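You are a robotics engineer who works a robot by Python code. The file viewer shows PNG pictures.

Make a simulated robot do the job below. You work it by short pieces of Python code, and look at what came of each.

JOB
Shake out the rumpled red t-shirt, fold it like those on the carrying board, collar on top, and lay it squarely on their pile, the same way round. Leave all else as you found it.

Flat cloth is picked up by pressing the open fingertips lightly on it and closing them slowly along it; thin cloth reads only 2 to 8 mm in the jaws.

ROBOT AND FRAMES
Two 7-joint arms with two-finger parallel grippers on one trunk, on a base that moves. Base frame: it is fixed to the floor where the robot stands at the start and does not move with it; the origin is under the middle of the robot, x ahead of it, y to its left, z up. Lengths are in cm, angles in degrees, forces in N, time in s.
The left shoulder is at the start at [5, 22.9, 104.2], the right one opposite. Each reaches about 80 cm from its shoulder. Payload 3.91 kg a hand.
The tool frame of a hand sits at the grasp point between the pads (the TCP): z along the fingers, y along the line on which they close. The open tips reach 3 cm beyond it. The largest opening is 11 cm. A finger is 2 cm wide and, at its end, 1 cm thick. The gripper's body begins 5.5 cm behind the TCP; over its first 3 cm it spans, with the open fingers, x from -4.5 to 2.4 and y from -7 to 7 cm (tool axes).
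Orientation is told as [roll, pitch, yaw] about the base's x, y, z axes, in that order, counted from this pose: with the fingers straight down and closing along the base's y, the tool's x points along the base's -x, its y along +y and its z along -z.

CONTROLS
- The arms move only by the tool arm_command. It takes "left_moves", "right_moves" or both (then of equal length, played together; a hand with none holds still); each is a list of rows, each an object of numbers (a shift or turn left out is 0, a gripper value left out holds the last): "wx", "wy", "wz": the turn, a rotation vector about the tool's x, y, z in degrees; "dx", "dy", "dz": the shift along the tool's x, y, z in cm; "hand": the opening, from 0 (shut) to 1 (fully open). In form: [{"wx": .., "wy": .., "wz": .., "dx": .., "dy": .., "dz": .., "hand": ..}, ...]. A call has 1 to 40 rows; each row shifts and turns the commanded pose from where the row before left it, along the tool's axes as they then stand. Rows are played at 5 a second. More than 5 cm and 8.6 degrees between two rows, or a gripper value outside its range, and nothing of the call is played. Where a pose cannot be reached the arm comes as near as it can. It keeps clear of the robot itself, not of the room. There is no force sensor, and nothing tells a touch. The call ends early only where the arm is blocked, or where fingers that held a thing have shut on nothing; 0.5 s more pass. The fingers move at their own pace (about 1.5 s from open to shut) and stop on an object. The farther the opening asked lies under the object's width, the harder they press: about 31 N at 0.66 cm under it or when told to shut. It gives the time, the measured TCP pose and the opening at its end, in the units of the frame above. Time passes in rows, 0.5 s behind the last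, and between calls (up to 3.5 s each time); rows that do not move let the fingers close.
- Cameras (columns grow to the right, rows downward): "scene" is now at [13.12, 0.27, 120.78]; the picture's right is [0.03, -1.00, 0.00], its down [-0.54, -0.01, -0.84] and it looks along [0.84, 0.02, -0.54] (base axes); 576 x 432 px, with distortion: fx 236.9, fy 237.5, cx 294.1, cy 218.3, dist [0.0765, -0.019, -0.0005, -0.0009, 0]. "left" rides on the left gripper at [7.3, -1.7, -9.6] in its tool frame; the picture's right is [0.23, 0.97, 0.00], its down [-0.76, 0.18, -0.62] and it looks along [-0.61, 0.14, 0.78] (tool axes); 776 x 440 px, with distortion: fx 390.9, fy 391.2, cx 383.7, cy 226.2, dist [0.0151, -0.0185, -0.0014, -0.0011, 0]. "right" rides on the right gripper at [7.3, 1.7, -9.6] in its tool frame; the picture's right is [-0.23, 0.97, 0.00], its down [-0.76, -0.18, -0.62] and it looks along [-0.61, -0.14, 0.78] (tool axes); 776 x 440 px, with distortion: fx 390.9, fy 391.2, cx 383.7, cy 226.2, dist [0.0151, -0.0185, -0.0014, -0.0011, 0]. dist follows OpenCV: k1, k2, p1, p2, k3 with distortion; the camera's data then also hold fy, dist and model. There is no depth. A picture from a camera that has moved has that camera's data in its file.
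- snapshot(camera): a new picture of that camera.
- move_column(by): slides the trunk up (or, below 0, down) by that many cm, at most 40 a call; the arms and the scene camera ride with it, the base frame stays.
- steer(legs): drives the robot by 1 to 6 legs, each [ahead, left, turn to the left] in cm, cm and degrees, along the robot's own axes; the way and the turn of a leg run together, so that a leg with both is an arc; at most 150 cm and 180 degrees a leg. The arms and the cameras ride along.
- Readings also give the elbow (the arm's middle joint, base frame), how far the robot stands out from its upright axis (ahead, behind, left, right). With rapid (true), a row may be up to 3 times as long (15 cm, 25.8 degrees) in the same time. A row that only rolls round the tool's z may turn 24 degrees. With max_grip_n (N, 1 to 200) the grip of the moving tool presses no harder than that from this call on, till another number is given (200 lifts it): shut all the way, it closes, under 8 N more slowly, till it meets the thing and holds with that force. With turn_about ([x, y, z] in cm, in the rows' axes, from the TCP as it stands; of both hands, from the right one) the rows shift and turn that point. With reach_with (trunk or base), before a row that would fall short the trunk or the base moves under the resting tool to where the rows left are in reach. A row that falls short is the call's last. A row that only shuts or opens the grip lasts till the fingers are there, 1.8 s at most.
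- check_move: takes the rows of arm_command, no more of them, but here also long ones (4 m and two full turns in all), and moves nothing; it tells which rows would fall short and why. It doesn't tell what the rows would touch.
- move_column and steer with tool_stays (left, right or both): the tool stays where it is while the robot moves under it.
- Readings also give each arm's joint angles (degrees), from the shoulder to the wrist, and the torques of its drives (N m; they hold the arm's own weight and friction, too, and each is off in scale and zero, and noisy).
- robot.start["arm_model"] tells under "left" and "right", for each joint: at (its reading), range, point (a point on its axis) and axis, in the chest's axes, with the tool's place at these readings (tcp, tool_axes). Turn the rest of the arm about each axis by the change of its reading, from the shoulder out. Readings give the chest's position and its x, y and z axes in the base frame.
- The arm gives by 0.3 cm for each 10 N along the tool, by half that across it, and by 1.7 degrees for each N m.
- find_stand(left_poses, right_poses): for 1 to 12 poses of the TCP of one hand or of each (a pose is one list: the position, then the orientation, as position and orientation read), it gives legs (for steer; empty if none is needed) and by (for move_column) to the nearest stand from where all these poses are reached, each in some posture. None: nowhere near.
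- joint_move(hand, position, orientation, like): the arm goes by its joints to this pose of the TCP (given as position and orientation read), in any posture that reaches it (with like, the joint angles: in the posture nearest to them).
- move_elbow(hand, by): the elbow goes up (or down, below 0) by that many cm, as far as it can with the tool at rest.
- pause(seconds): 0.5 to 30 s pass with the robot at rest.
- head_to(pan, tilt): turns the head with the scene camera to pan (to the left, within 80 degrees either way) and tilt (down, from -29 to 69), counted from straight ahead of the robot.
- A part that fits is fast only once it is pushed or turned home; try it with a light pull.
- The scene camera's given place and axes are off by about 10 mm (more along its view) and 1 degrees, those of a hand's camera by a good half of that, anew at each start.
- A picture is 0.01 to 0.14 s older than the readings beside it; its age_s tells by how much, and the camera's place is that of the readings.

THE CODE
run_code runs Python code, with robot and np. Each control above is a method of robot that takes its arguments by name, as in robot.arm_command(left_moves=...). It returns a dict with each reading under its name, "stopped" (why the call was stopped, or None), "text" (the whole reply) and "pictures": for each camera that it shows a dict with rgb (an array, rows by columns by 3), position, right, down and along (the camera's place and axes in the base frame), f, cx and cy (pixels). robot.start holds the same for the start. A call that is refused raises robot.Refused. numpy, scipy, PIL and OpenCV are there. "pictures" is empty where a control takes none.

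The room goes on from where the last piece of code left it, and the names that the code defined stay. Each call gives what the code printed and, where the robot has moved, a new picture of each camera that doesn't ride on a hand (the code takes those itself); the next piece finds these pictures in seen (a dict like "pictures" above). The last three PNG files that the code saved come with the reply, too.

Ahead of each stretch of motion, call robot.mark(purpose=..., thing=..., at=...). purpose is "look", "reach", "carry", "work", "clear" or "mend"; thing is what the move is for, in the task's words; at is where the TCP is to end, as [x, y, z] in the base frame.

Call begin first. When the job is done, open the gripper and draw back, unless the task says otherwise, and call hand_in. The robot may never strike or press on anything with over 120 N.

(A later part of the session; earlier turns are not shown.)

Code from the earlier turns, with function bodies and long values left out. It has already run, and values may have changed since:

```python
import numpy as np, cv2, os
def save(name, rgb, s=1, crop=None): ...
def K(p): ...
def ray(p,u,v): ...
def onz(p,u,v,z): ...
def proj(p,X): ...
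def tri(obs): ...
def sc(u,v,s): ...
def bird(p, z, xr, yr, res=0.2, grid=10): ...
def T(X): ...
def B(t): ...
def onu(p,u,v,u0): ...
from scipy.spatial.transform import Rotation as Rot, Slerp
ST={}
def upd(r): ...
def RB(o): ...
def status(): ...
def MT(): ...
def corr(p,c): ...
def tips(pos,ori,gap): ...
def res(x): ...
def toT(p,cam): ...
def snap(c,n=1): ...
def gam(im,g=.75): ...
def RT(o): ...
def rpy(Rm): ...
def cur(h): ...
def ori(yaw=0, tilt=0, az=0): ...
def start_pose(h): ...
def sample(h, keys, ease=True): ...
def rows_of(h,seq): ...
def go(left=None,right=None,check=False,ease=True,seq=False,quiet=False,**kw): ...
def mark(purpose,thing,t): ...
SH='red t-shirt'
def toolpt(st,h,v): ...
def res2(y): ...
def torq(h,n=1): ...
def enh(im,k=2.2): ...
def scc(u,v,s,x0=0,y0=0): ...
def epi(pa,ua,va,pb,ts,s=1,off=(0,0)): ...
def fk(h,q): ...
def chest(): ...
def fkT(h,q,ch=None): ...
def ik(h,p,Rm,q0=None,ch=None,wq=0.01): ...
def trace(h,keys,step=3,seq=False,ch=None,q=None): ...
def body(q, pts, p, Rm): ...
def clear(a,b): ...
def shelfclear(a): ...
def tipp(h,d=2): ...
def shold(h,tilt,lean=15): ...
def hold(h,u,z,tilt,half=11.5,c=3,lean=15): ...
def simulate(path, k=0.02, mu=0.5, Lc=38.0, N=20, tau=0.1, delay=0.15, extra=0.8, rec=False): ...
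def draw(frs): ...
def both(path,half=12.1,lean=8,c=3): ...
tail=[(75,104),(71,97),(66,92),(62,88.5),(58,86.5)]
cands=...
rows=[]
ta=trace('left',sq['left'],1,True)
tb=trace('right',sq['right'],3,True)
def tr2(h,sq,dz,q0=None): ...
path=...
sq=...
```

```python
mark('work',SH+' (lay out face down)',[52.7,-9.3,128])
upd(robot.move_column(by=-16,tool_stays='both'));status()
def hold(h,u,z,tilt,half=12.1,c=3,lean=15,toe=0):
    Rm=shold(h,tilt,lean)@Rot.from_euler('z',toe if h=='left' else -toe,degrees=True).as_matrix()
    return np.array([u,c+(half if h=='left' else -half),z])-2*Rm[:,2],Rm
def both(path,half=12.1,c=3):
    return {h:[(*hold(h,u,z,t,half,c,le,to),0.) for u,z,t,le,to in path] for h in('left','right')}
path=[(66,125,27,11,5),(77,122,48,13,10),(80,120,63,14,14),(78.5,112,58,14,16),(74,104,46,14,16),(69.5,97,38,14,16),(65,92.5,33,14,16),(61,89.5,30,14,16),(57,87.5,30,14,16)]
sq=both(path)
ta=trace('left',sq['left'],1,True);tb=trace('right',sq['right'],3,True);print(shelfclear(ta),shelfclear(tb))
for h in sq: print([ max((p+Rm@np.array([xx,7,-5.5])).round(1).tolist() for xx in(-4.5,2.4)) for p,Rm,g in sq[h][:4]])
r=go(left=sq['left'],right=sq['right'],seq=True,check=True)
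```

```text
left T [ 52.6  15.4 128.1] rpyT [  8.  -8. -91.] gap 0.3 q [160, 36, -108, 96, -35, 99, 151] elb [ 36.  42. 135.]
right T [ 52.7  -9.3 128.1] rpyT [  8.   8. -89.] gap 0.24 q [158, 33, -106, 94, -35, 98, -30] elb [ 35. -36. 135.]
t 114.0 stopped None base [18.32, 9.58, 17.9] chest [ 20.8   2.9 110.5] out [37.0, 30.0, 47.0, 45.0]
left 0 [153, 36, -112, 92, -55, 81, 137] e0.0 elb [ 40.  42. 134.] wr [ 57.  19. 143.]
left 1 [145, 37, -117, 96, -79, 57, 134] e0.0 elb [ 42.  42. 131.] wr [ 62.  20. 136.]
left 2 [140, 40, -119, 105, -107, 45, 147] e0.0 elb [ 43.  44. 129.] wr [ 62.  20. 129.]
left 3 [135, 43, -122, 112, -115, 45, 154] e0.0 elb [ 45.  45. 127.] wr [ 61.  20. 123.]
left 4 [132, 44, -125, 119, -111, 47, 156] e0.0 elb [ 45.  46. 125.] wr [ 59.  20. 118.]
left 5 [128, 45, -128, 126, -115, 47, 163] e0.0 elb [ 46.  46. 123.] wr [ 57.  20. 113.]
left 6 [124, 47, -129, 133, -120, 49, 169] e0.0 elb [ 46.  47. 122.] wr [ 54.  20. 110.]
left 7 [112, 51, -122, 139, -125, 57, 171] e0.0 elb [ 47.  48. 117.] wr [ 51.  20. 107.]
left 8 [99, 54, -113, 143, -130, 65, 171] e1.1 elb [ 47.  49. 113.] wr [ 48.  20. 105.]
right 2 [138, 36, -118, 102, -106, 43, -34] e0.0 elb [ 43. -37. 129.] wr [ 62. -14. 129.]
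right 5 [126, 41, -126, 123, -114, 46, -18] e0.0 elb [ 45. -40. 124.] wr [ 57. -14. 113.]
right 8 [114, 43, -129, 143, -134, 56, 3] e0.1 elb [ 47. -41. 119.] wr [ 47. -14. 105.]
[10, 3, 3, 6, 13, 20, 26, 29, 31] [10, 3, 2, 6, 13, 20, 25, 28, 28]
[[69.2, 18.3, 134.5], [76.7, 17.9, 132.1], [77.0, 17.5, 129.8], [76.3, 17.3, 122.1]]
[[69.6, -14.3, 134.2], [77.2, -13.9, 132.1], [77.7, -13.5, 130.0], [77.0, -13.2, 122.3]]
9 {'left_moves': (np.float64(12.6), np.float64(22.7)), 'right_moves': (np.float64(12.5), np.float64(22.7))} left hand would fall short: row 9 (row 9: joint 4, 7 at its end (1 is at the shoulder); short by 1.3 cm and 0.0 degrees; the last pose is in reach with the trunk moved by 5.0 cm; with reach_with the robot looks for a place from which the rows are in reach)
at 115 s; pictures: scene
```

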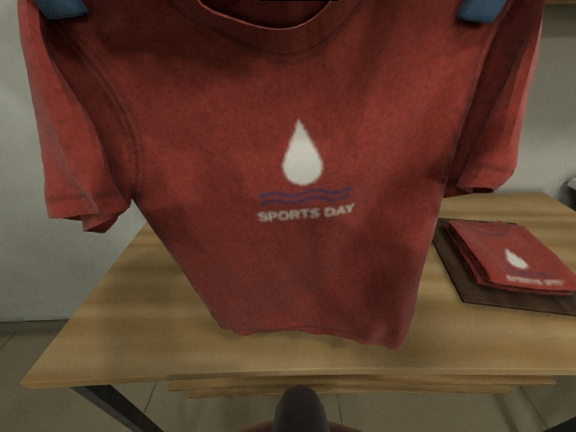

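```python
path=[(65,125,28,11,5),(75.5,122,50,13,10),(79,119.5,65,14,14),(78,112,58,14,16),(73.5,104,45,14,16),(69,97,35,14,16),(64.5,92.5,27,14,16),(60.5,89.5,21,14,16),(57,87.5,17,14,16)]
sq=both(path)
r=go(left=sq['left'],right=sq['right'],seq=True,check=True)
if 'every row is in reach' in r['text']:
    mark('work',SH+' (shake out and lay face down)',[56.5,-9.5,89.4])
    go(left=sq['left'],right=sq['right'],seq=True,rapid=True)
    S9=snap('scene',2);R9=snap('right',1);L9=snap('left',1)
    save('a.png',enh(S9['rgb'],1.3),2.5)
    save('b.png',np.vstack([gam(L9['rgb']),gam(R9['rgb'])]),1.3)
    save('c.png',gam(bird(S9,80.2,(44,106),(-32,38),0.07,5)))
```

```text
9 {'left_moves': (np.float64(11.5), np.float64(23.6)), 'right_moves': (np.float64(11.5), np.float64(23.6))} every row is in reach
left T [56.4 15.6 89.3] rpyT [  20.   -8. -109.] gap 0.3 q [110, 52, -119, 138, -110, 58, 165] elb [ 47.  48. 116.]
right T [56.3 -9.7 89.3] rpyT [ 20.   8. -70.] gap 0.24 q [116, 44, -126, 136, -108, 51, -13] elb [ 46. -41. 120.]
t 117.5 stopped None base [18.32, 9.58, 17.9] chest [ 20.8   2.8 110.2] out [40.0, 30.0, 53.0, 50.0]
at 119 s; pictures: scene, a.png, b.png, c.png
```

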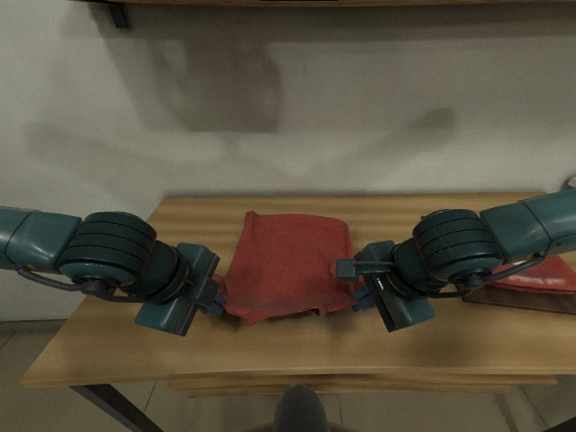

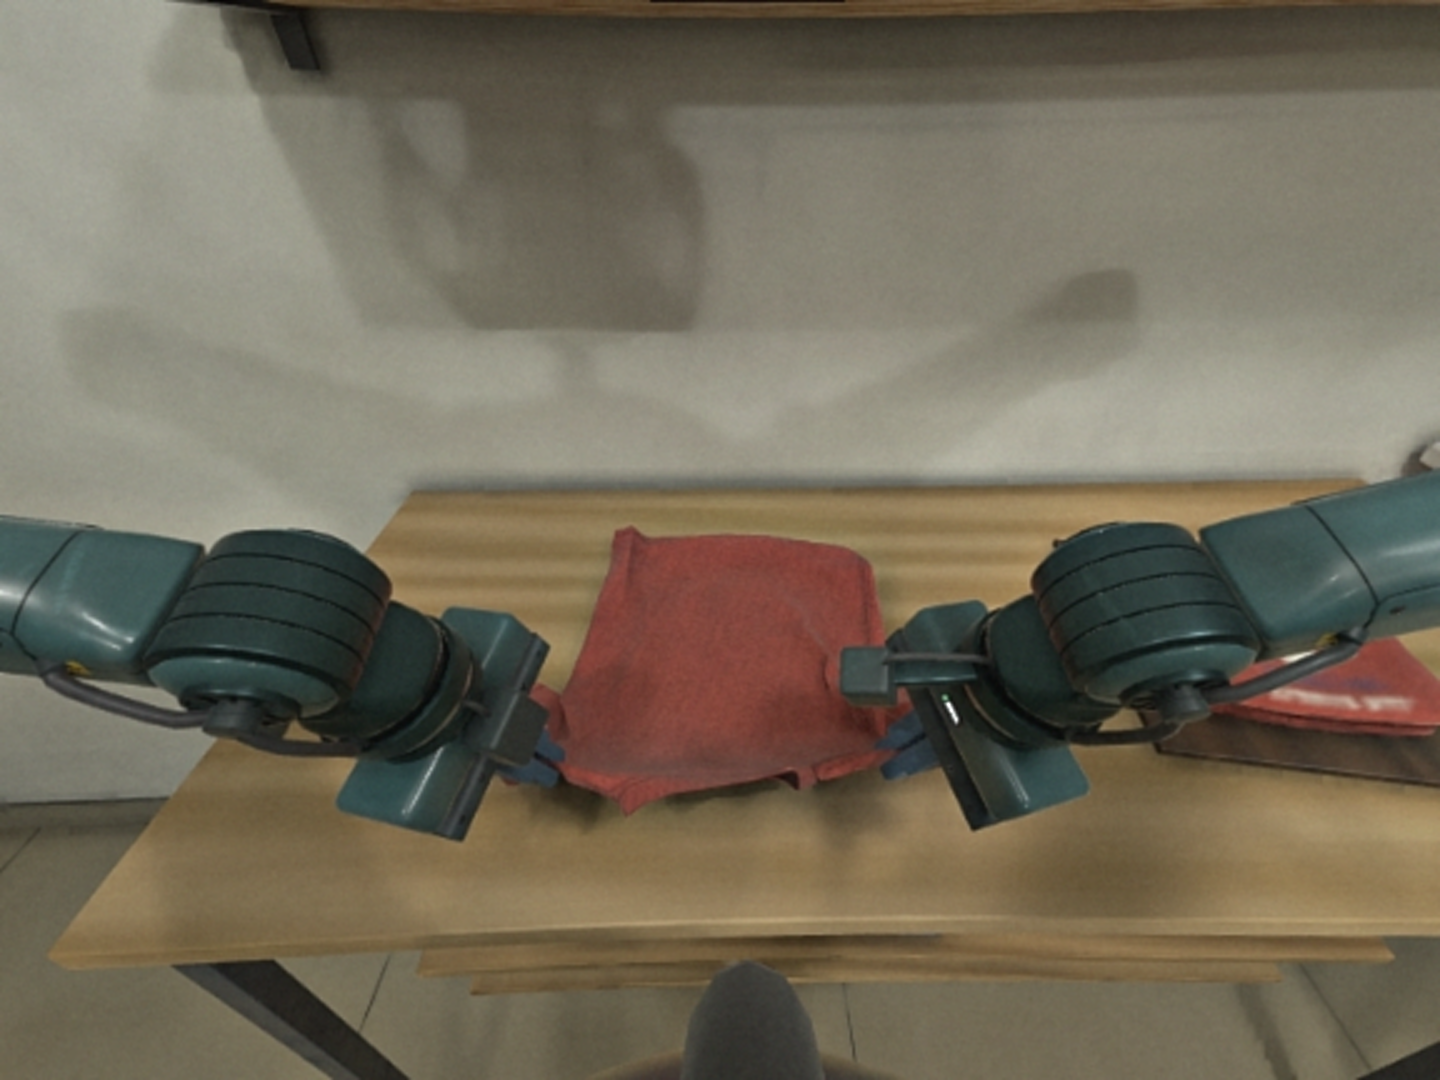

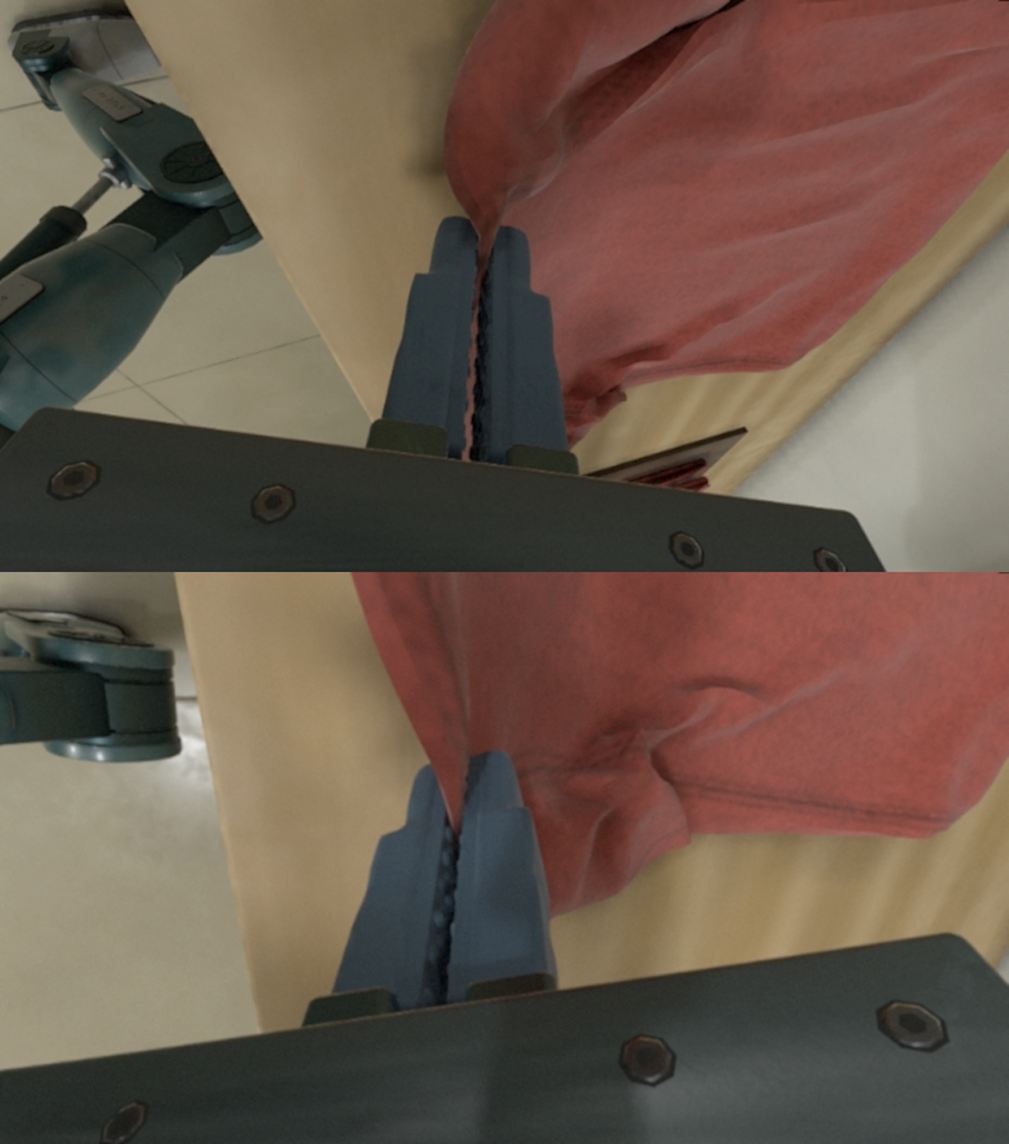

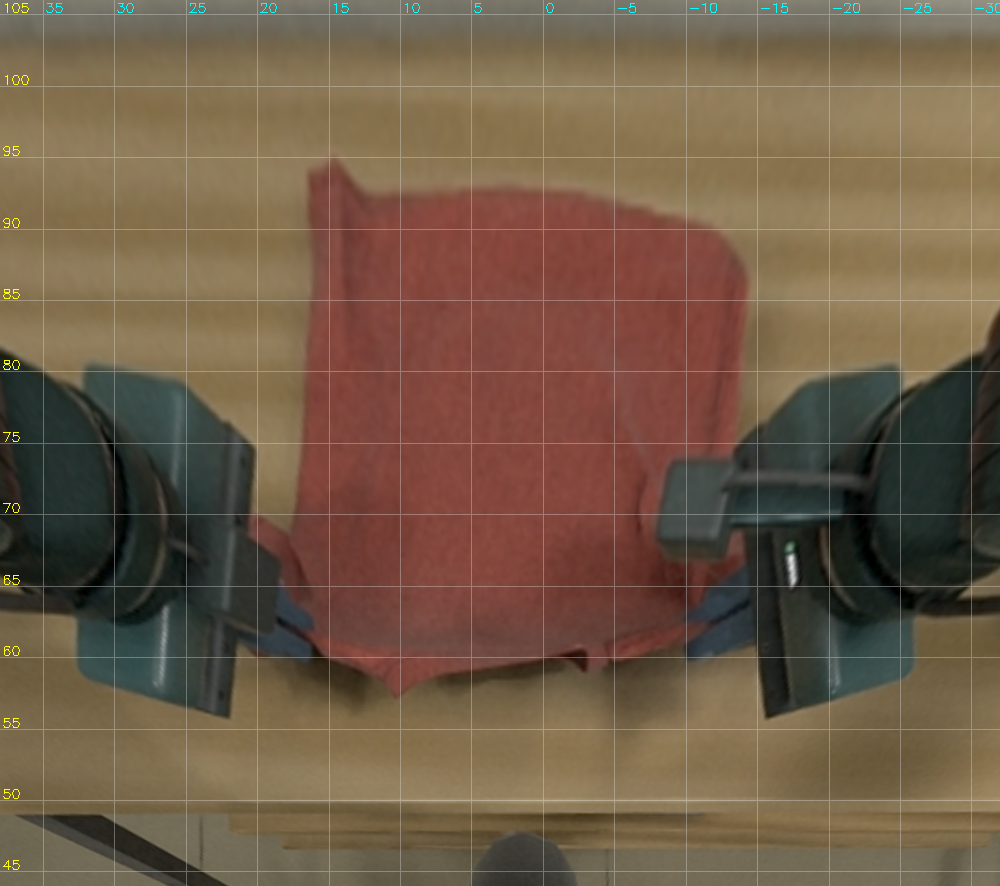

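```python
path=[(54.5,86.3,14,14,15),(52.5,84.6,11,14,13),(51.3,83,9,14,11),(51,81.8,9,14,10),(51,81.4,9,14,10)]
sq=both(path)
r=go(left=sq['left'],right=sq['right'],seq=True,check=True)
if 'every row is in reach' in r['text']:
    mark('work',SH+' (lay face down)',[50.7,-9.5,83.3])
    go(left=sq['left'],right=sq['right'],seq=True)
    S9=snap('scene',2);R9=snap('right',1);L9=snap('left',1)
    save('a.png',enh(S9['rgb'],1.3),4,(130,180,470,432))
    save('b.png',np.vstack([gam(L9['rgb']),gam(R9['rgb'])]),1.3)
    save('c.png',enh(bird(S9,80.2,(42,100),(-32,38),0.07,5),1.5))
```

```text
5 {'left_moves': (np.float64(2.6), np.float64(4.0)), 'right_moves': (np.float64(2.5), np.float64(4.0))} every row is in reach
left T [50.7 15.6 83.3] rpyT [  11.  -12. -102.] gap 0.3 q [86, 55, -109, 142, -119, 64, 172] elb [ 46.  49. 108.]
right T [50.7 -9.7 83.3] rpyT [ 12.  12. -77.] gap 0.24 q [103, 45, -127, 139, -117, 52, -2] elb [ 47. -41. 114.]
t 120.0 stopped None base [18.32, 9.58, 17.9] chest [ 20.8   2.9 110.3] out [36.0, 30.0, 54.0, 50.0]
at 120 s; pictures: scene, a.png, b.png, c.png
```

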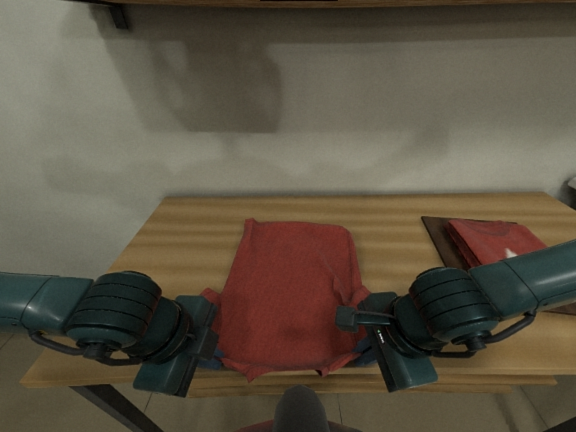

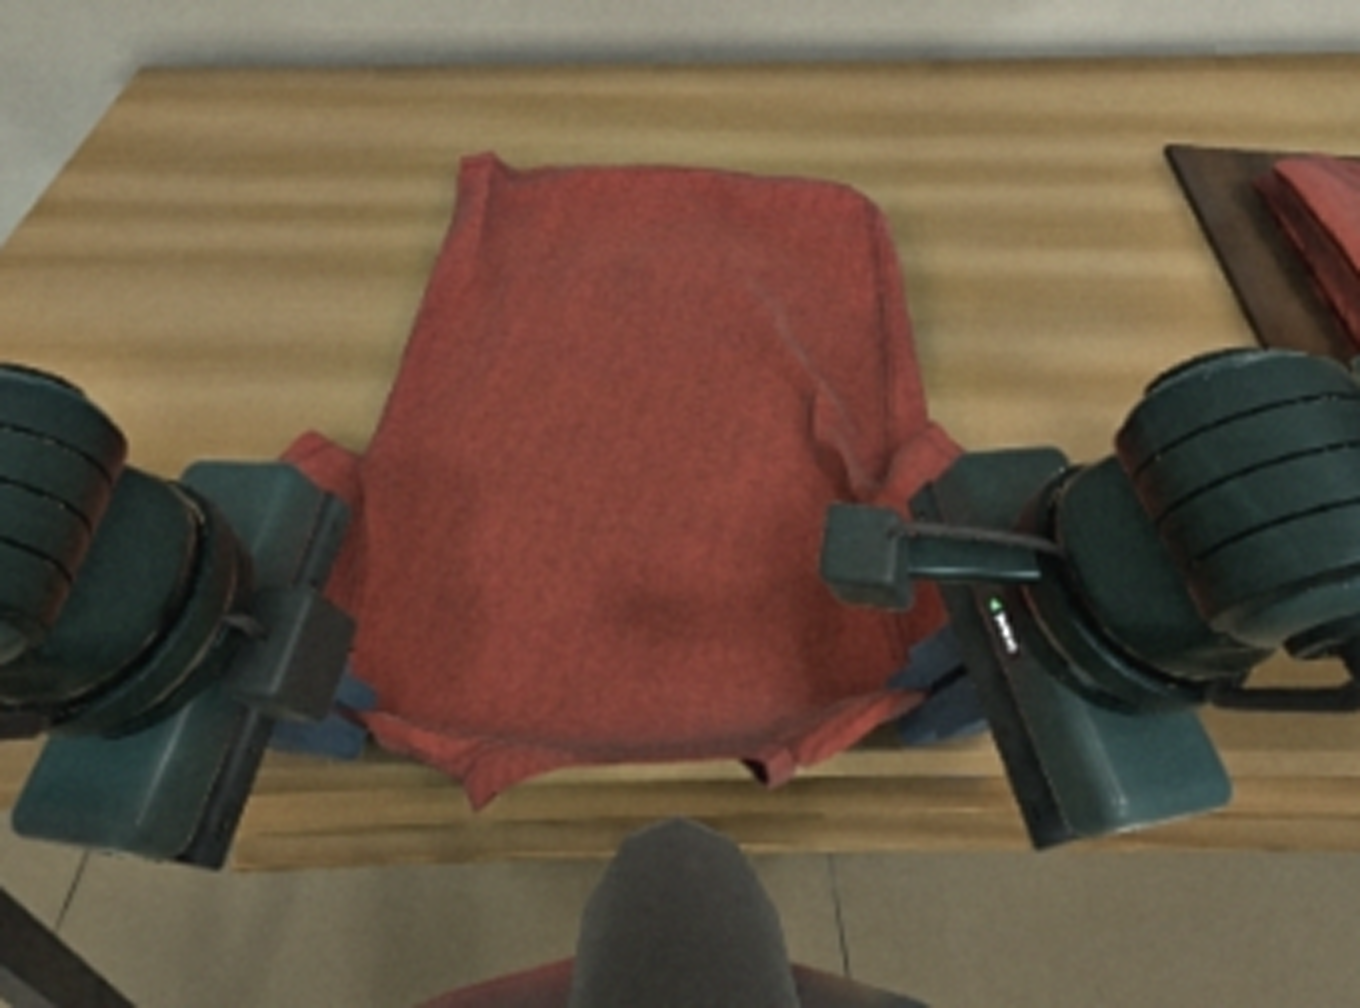

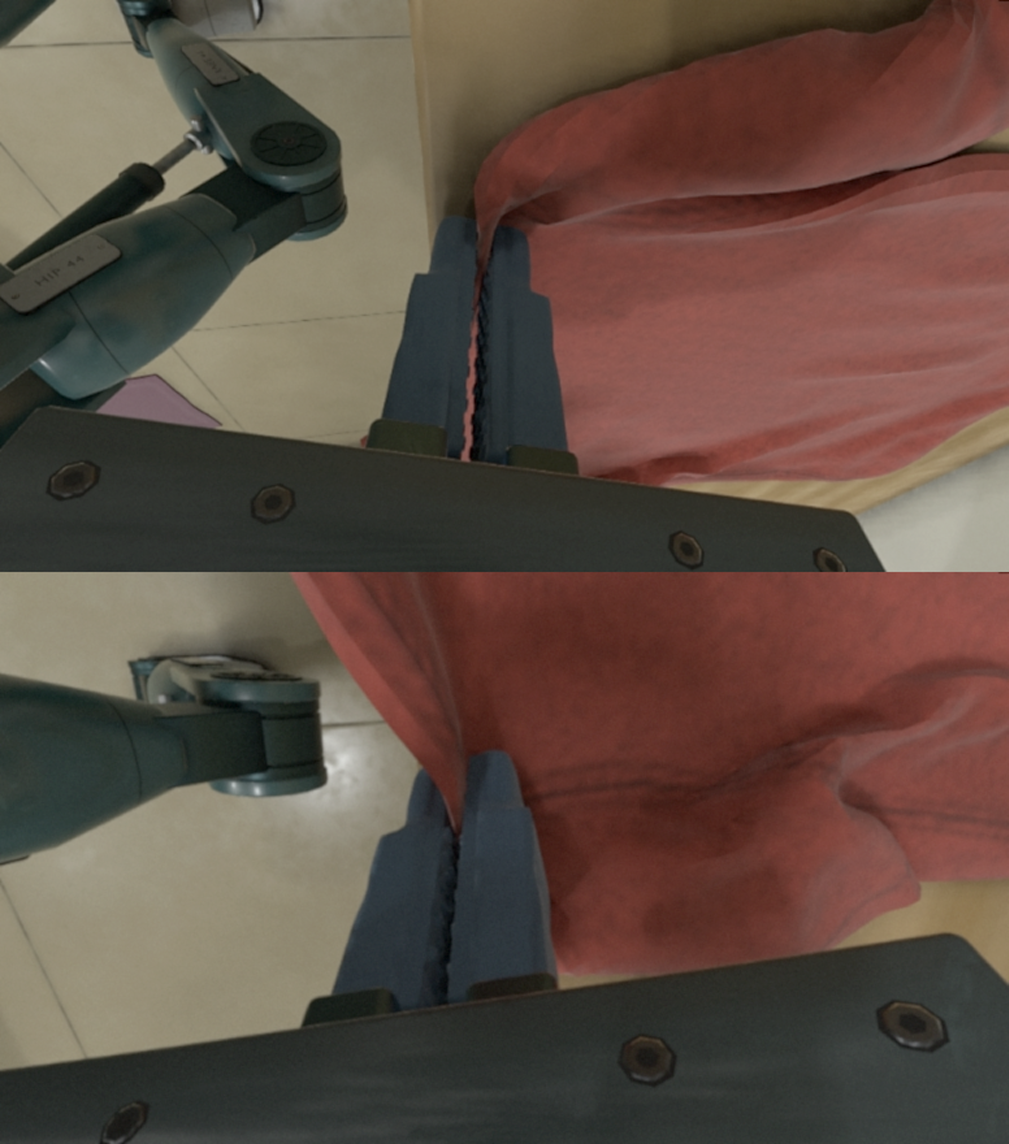

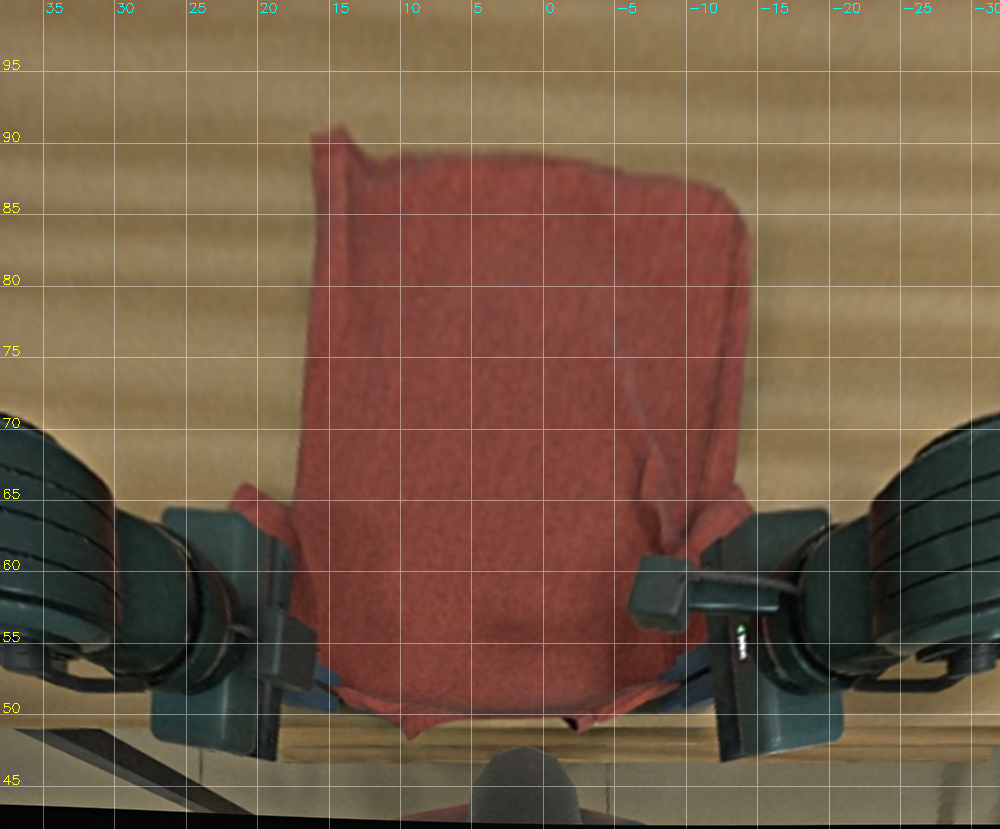

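```python
pl,Rl=cur('left');pr,Rr=cur('right')
kl=[(3,pl+[-0.4,0,0.1],None,2.6),(3,pl+[-1.5,1,4],None,3.5),(10,[62,29,99],ori(215,8,-90),5)]
kr=[(3,pr+[-0.4,0,0.1],None,2.6),(3,pr+[-1.5,-1,4],None,3.5),(10,[62,-25,99],ori(-150,8,90),5)]
r=go(left=kl,right=kr,check=True)
def look(z=80.2,xr=(42,100),yr=(-32,38),hands=True):
    global S9,R9,L9
    S9=snap('scene',5)
    save('a.png',enh(S9['rgb'],1.5),4,(130,180,470,432))
    if hands:
        R9=snap('right',2);L9=snap('left',2);save('b.png',np.vstack([enh(L9['rgb'],1.3),enh(R9['rgb'],1.3)]),1.4)
    save('c.png',enh(bird(S9,z,xr,yr,0.06,5),1.5))
if 'every row is in reach' in r['text']:
    mark('clear',SH,[62,-25,99])
    go(left=kl,right=kr);look()
```

```text
16 {'left_moves': (np.float64(3.0), np.float64(4.4)), 'right_moves': (np.float64(3.1), np.float64(7.3))} left hand would fall short: row 5, 6 (row 5: joint 4, 7 at its end (1 is at the shoulder); short by 1.7 cm and 0.0 degrees; another posture of the arm reaches the last pose; with reach_with the robot looks for a place from which the rows are in reach)
right hand would fall short: row 6 (row 6: joint 4 at its end (1 is at the shoulder); short by 0.8 cm and 0.0 degrees; another posture of the arm reaches the last pose; with reach_with the robot looks for a place from which the rows are in reach)
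at 120 s; pictures: scene
```

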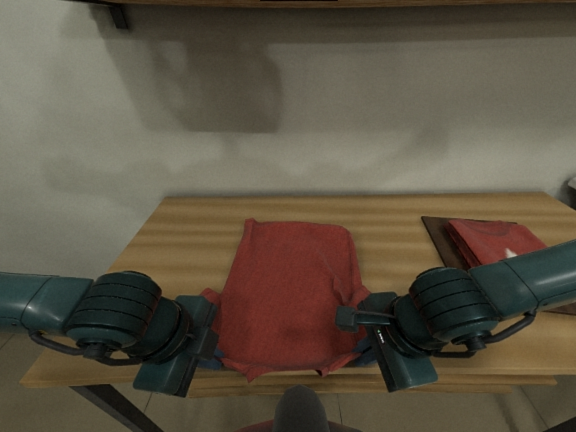

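```python
kl=[(3,pl+[-0.3,0,0.1],ori(258,12,-65),2.6),(3,pl+[-1,1,4],ori(252,10,-110),3.5),(10,[62,29,99],ori(215,8,-90),5)]
kr=[(3,pr+[-0.3,0,0.1],ori(-78,12,65),2.6),(3,pr+[-1,-1,4],ori(-84,10,110),3.5),(10,[62,-25,99],ori(-150,8,90),5)]
r=go(left=kl,right=kr,check=True)
if 'every row is in reach' in r['text']:
    mark('clear',SH,[62,-25,99])
    go(left=kl,right=kr);look()
```

```text
16 {'left_moves': (np.float64(2.9), np.float64(3.7)), 'right_moves': (np.float64(3.1), np.float64(6.6))} every row is in reach
left T [61.9 29.1 99. ] rpyT [   7.   -5. -145.] gap 4.86 q [106, 66, -94, 114, -75, 91, 84] elb [ 41.  53. 114.]
right T [ 62.1 -25.   99. ] rpyT [  -7.    4. -150.] gap 4.86 q [127, 59, -122, 110, -67, 80, 12] elb [ 39. -46. 120.]
t 124.0 stopped None base [18.32, 9.58, 17.9] chest [ 20.8   2.9 110.2] out [52.0, 30.0, 57.0, 56.0]
at 124 s; pictures: scene, a.png, b.png, c.png
```

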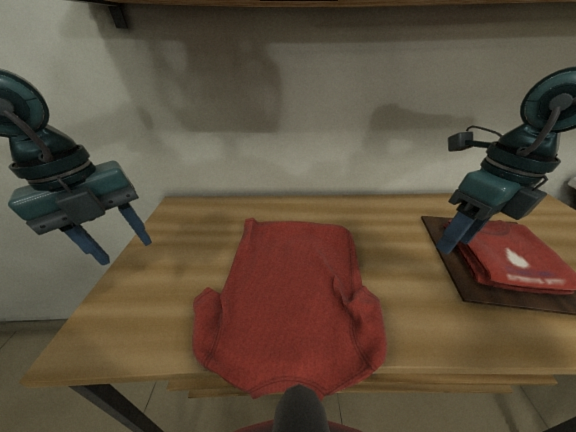

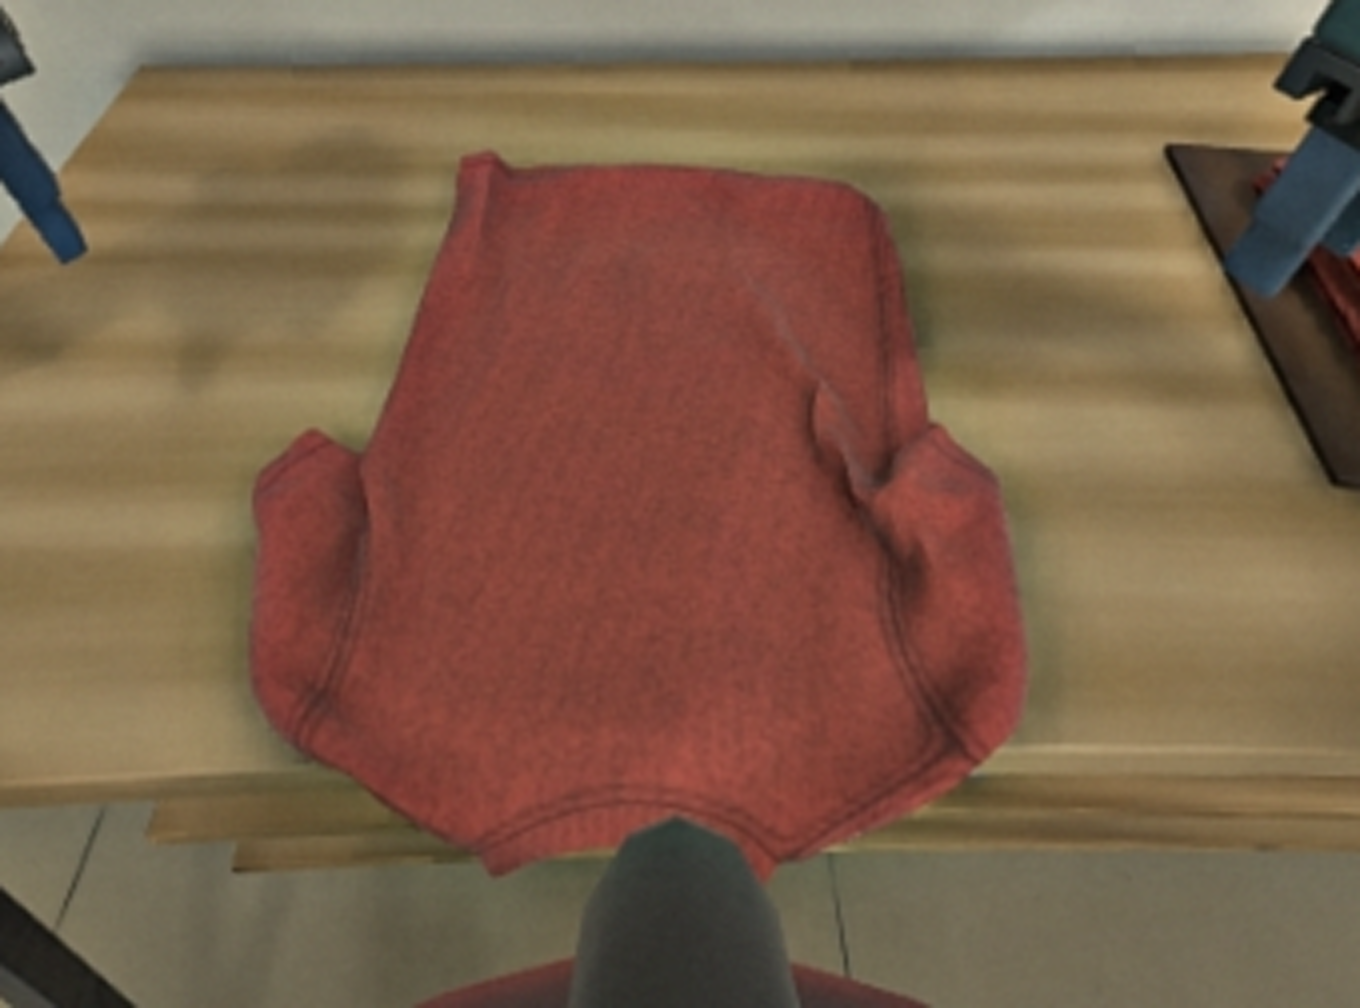

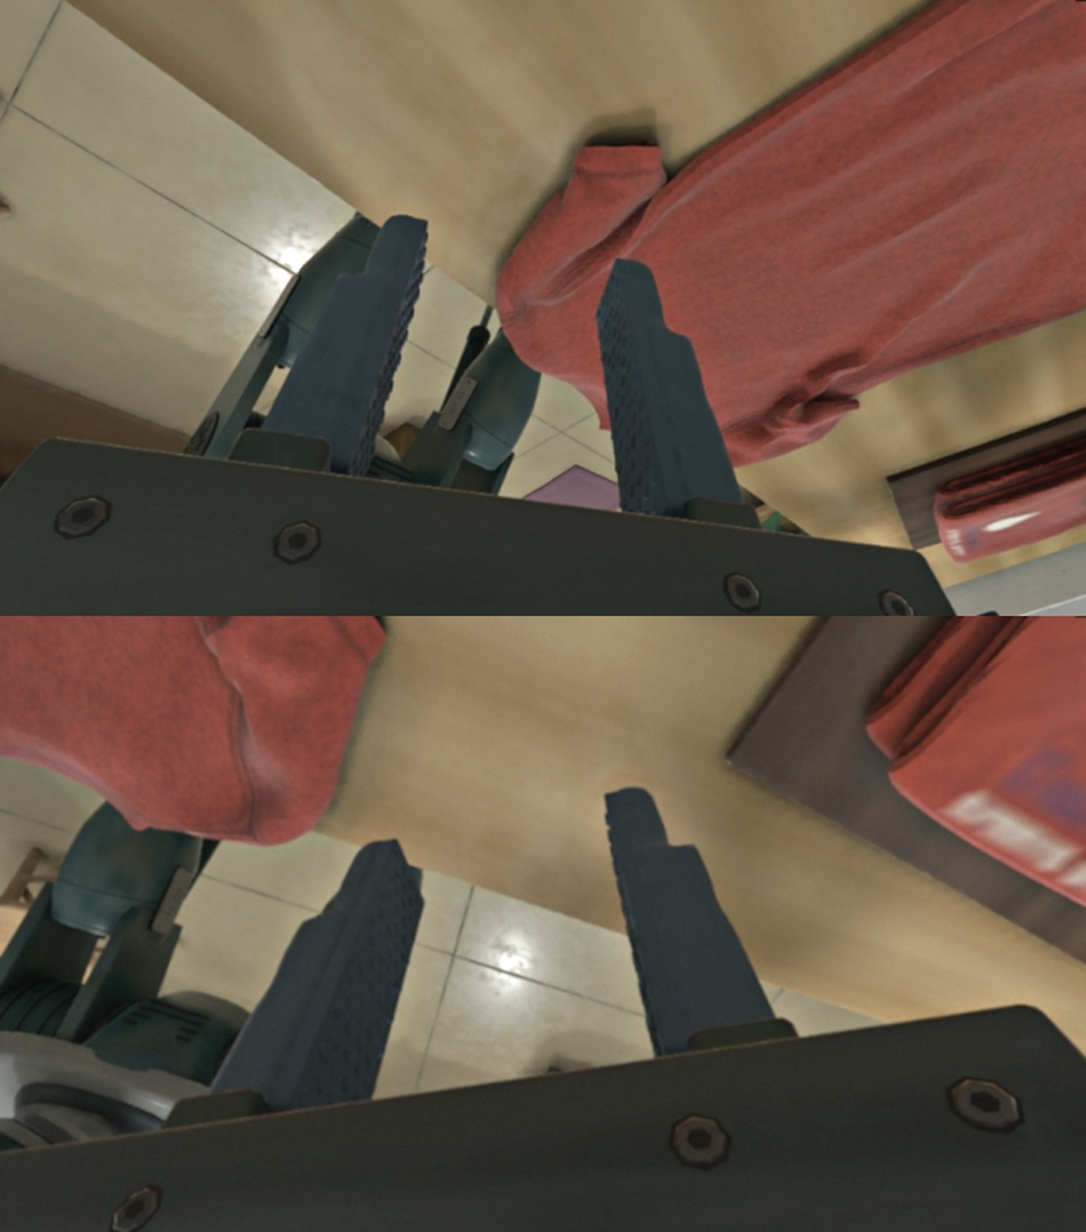

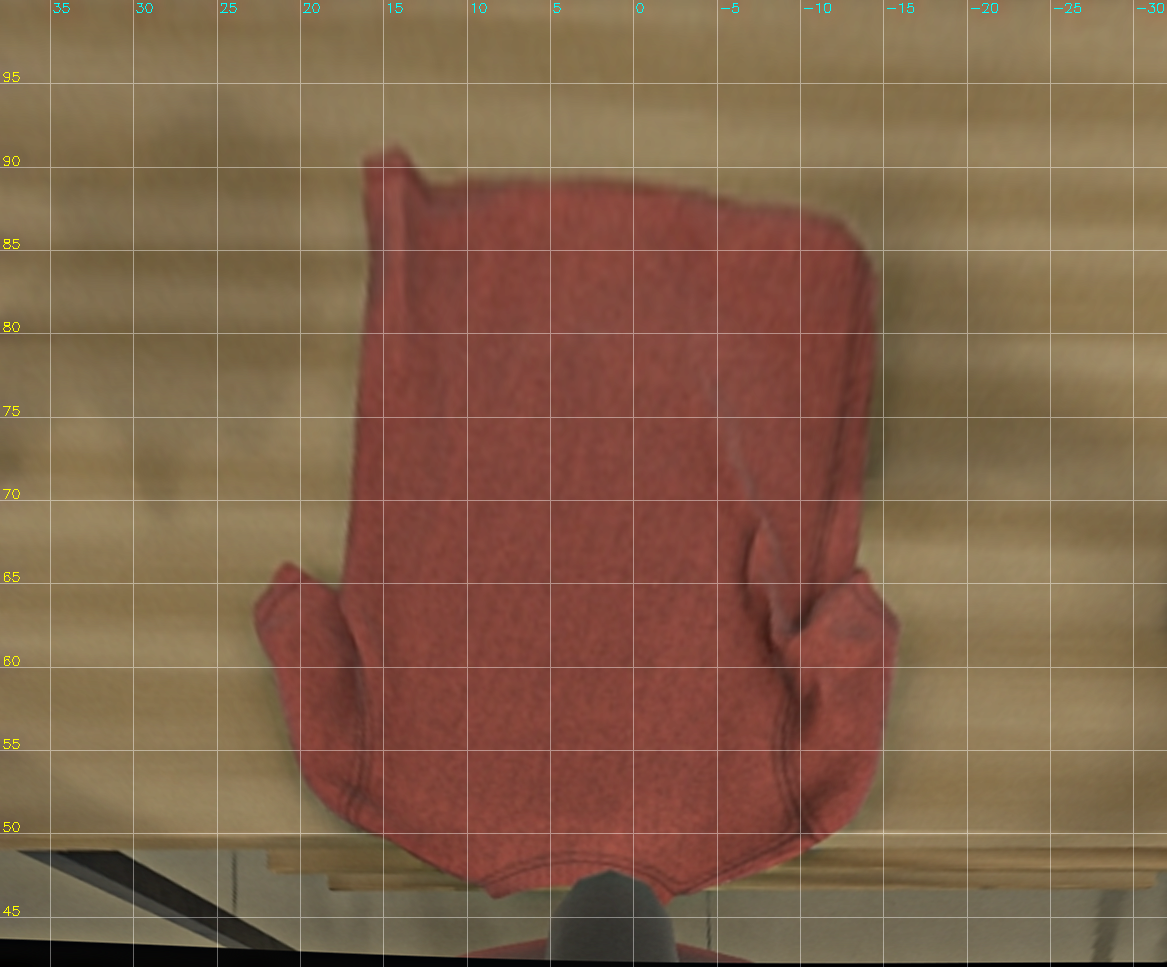

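```python
print('L end near',tri([(L9,*scc(578,150,1.4)),(S9,*scc(255,490,4,130,180))]))
print('L end far',tri([(L9,*scc(660,146,1.4)),(S9,*scc(315,430,4,130,180))]))
print('R end near',tri([(R9,*scc(385,632-616,1.4)),(S9,*scc(1000,485,4,130,180))]))
print('R end far',tri([(L9,*scc(858,405,1.4)),(S9,*scc(935,425,4,130,180))]))
print('board FL',tri([(R9,*scc(728,762-616,1.4)),(S9,*scc(1338,486,4,130,180)),(L9,*scc(888,478,1.4))]))
save('a.png',np.hstack([enh(bird(p,81,(44,74),(8,30),0.04,2),1.8) for p in(S9,L9)]))
save('b.png',np.hstack([enh(bird(p,81,(44,74),(-22,-2),0.04,2),1.8) for p in(S9,R9,L9)]))
```

```text
L end near (array([62.2 , 22.49, 80.68]), [0.11, 0.11])
L end far (array([65.46, 20.09, 81.29]), [0.1, 0.1])
R end near (array([ 62.02, -15.87,  80.38]), [0.06, 0.06])
R end far (array([ 65.07, -13.22,  81.28]), [0.06, 0.06])
board FL (array([ 62.22, -33.17,  80.1 ]), [0.35, 0.05, 0.39])
at 124 s; pictures: a.png, b.png
```

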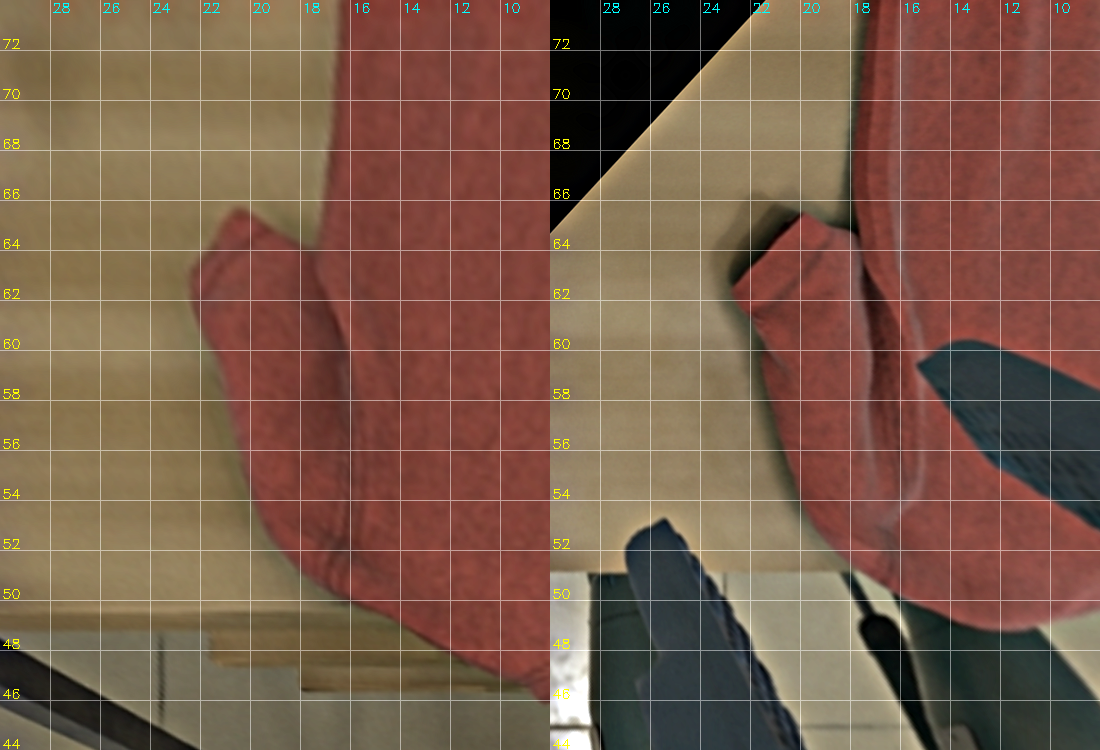

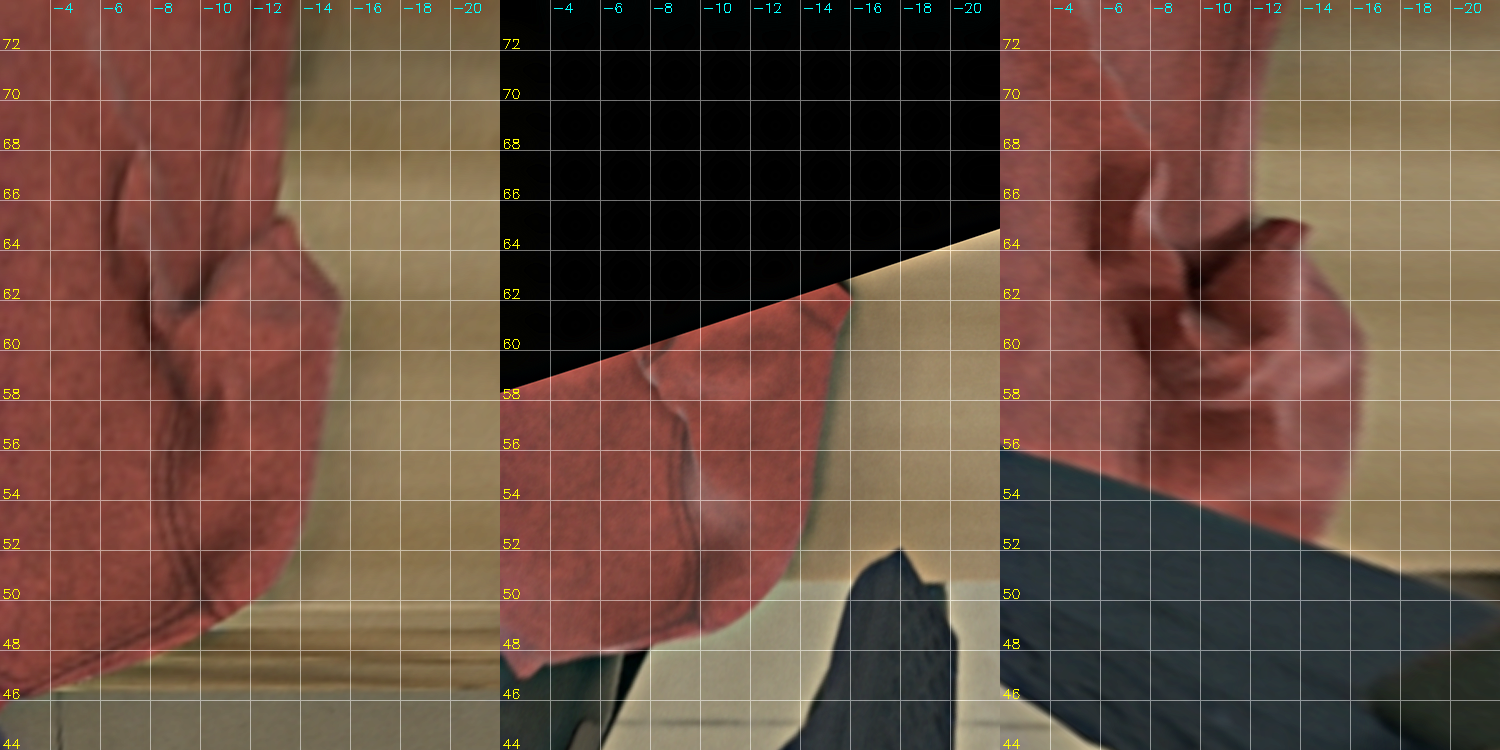

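```python
GL=np.array([62.4,20.8]);GR=np.array([62.3,-14.3])
kl=[(9,[*(GL+[0,.8]),88],ori(146,0),4.0),(3,[*GL,84],ori(144)),(2,[*GL,82.8])]
kr=[(9,[*(GR+[0,-.8]),88],ori(-140,0),3.8),(3,[*GR,84],ori(-139)),(2,[*GR,82.8])]
r=go(left=kl,right=kr,check=True)
def hands(s=1.4):
    global R9,L9
    R9=snap('right',1);L9=snap('left',1);save('b.png',np.vstack([enh(L9['rgb'],1.2),enh(R9['rgb'],1.2)]),s)
if 'every row is in reach' in r['text']:
    mark('reach',SH+' (sleeve ends)',[*GR,82.8])
    go(left=kl,right=kr);hands();print(torq('left'),torq('right'))
```

```text
14 {'left_moves': (np.float64(2.0), np.float64(7.7)), 'right_moves': (np.float64(2.2), np.float64(1.4))} every row is in reach
left T [62.4 20.7 83.1] rpyT [  0.   0. 144.] gap 3.96 q [89, 48, -104, 113, -97, 76, 31] elb [ 49.  47. 109.]
right T [ 62.3 -14.3  83.3] rpyT [  -0.    0. -139.] gap 3.93 q [106, 36, -126, 109, -85, 61, 25] elb [ 50. -38. 117.]
t 127.2 stopped None base [18.32, 9.58, 17.9] chest [ 20.7   2.8 110.3] out [51.0, 30.0, 51.0, 47.0]
[10.46 -0.33  5.21 -1.32 -0.19  0.07  0.04] [10.37 -1.71  3.51 -1.22 -0.11 -0.42 -0.06]
at 127 s; pictures: scene, b.png
```

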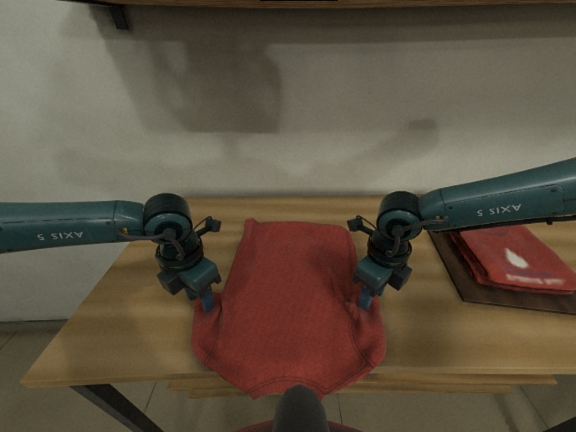

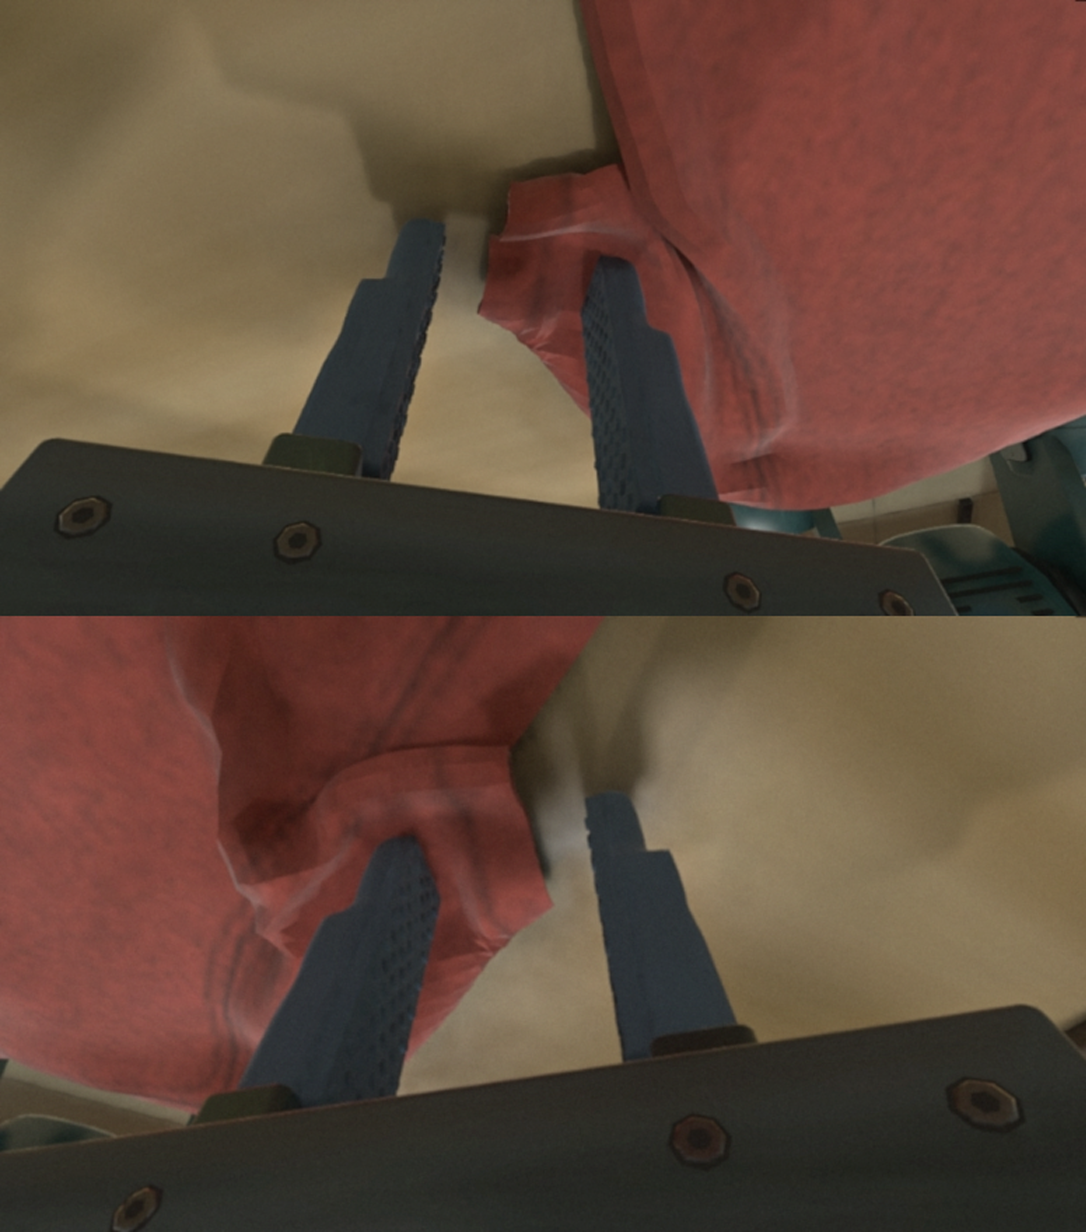

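```python
def pinch(hs,dz=0.15,n=5,g=1.4):
    a={}
    for h in hs:
        p,Rm=cur(h);a[h]=[(n,p-[0,0,dz],None,g),(1,None,None,0)]
    return go(**a,ease=False)
pinch(['left','right']);hands();print(torq('left'),torq('right'))
```

```text
left T [62.3 20.6 83.1] rpyT [ -0.   1. 144.] gap 0.45 q [89, 48, -104, 113, -97, 76, 31] elb [ 49.  47. 109.]
right T [ 62.3 -14.1  83.2] rpyT [  -1.    1. -139.] gap 0.54 q [106, 36, -126, 109, -85, 61, 25] elb [ 50. -38. 116.]
t 133.9 stopped None base [18.32, 9.58, 17.9] chest [ 20.7   2.8 110.2] out [51.0, 30.0, 51.0, 47.0]
[10.96 -0.1   4.56 -2.01 -0.42  0.23  0.05] [10.69 -0.96  1.67 -1.88 -0.64  0.14 -0.04]
at 136 s; pictures: scene, b.png
```

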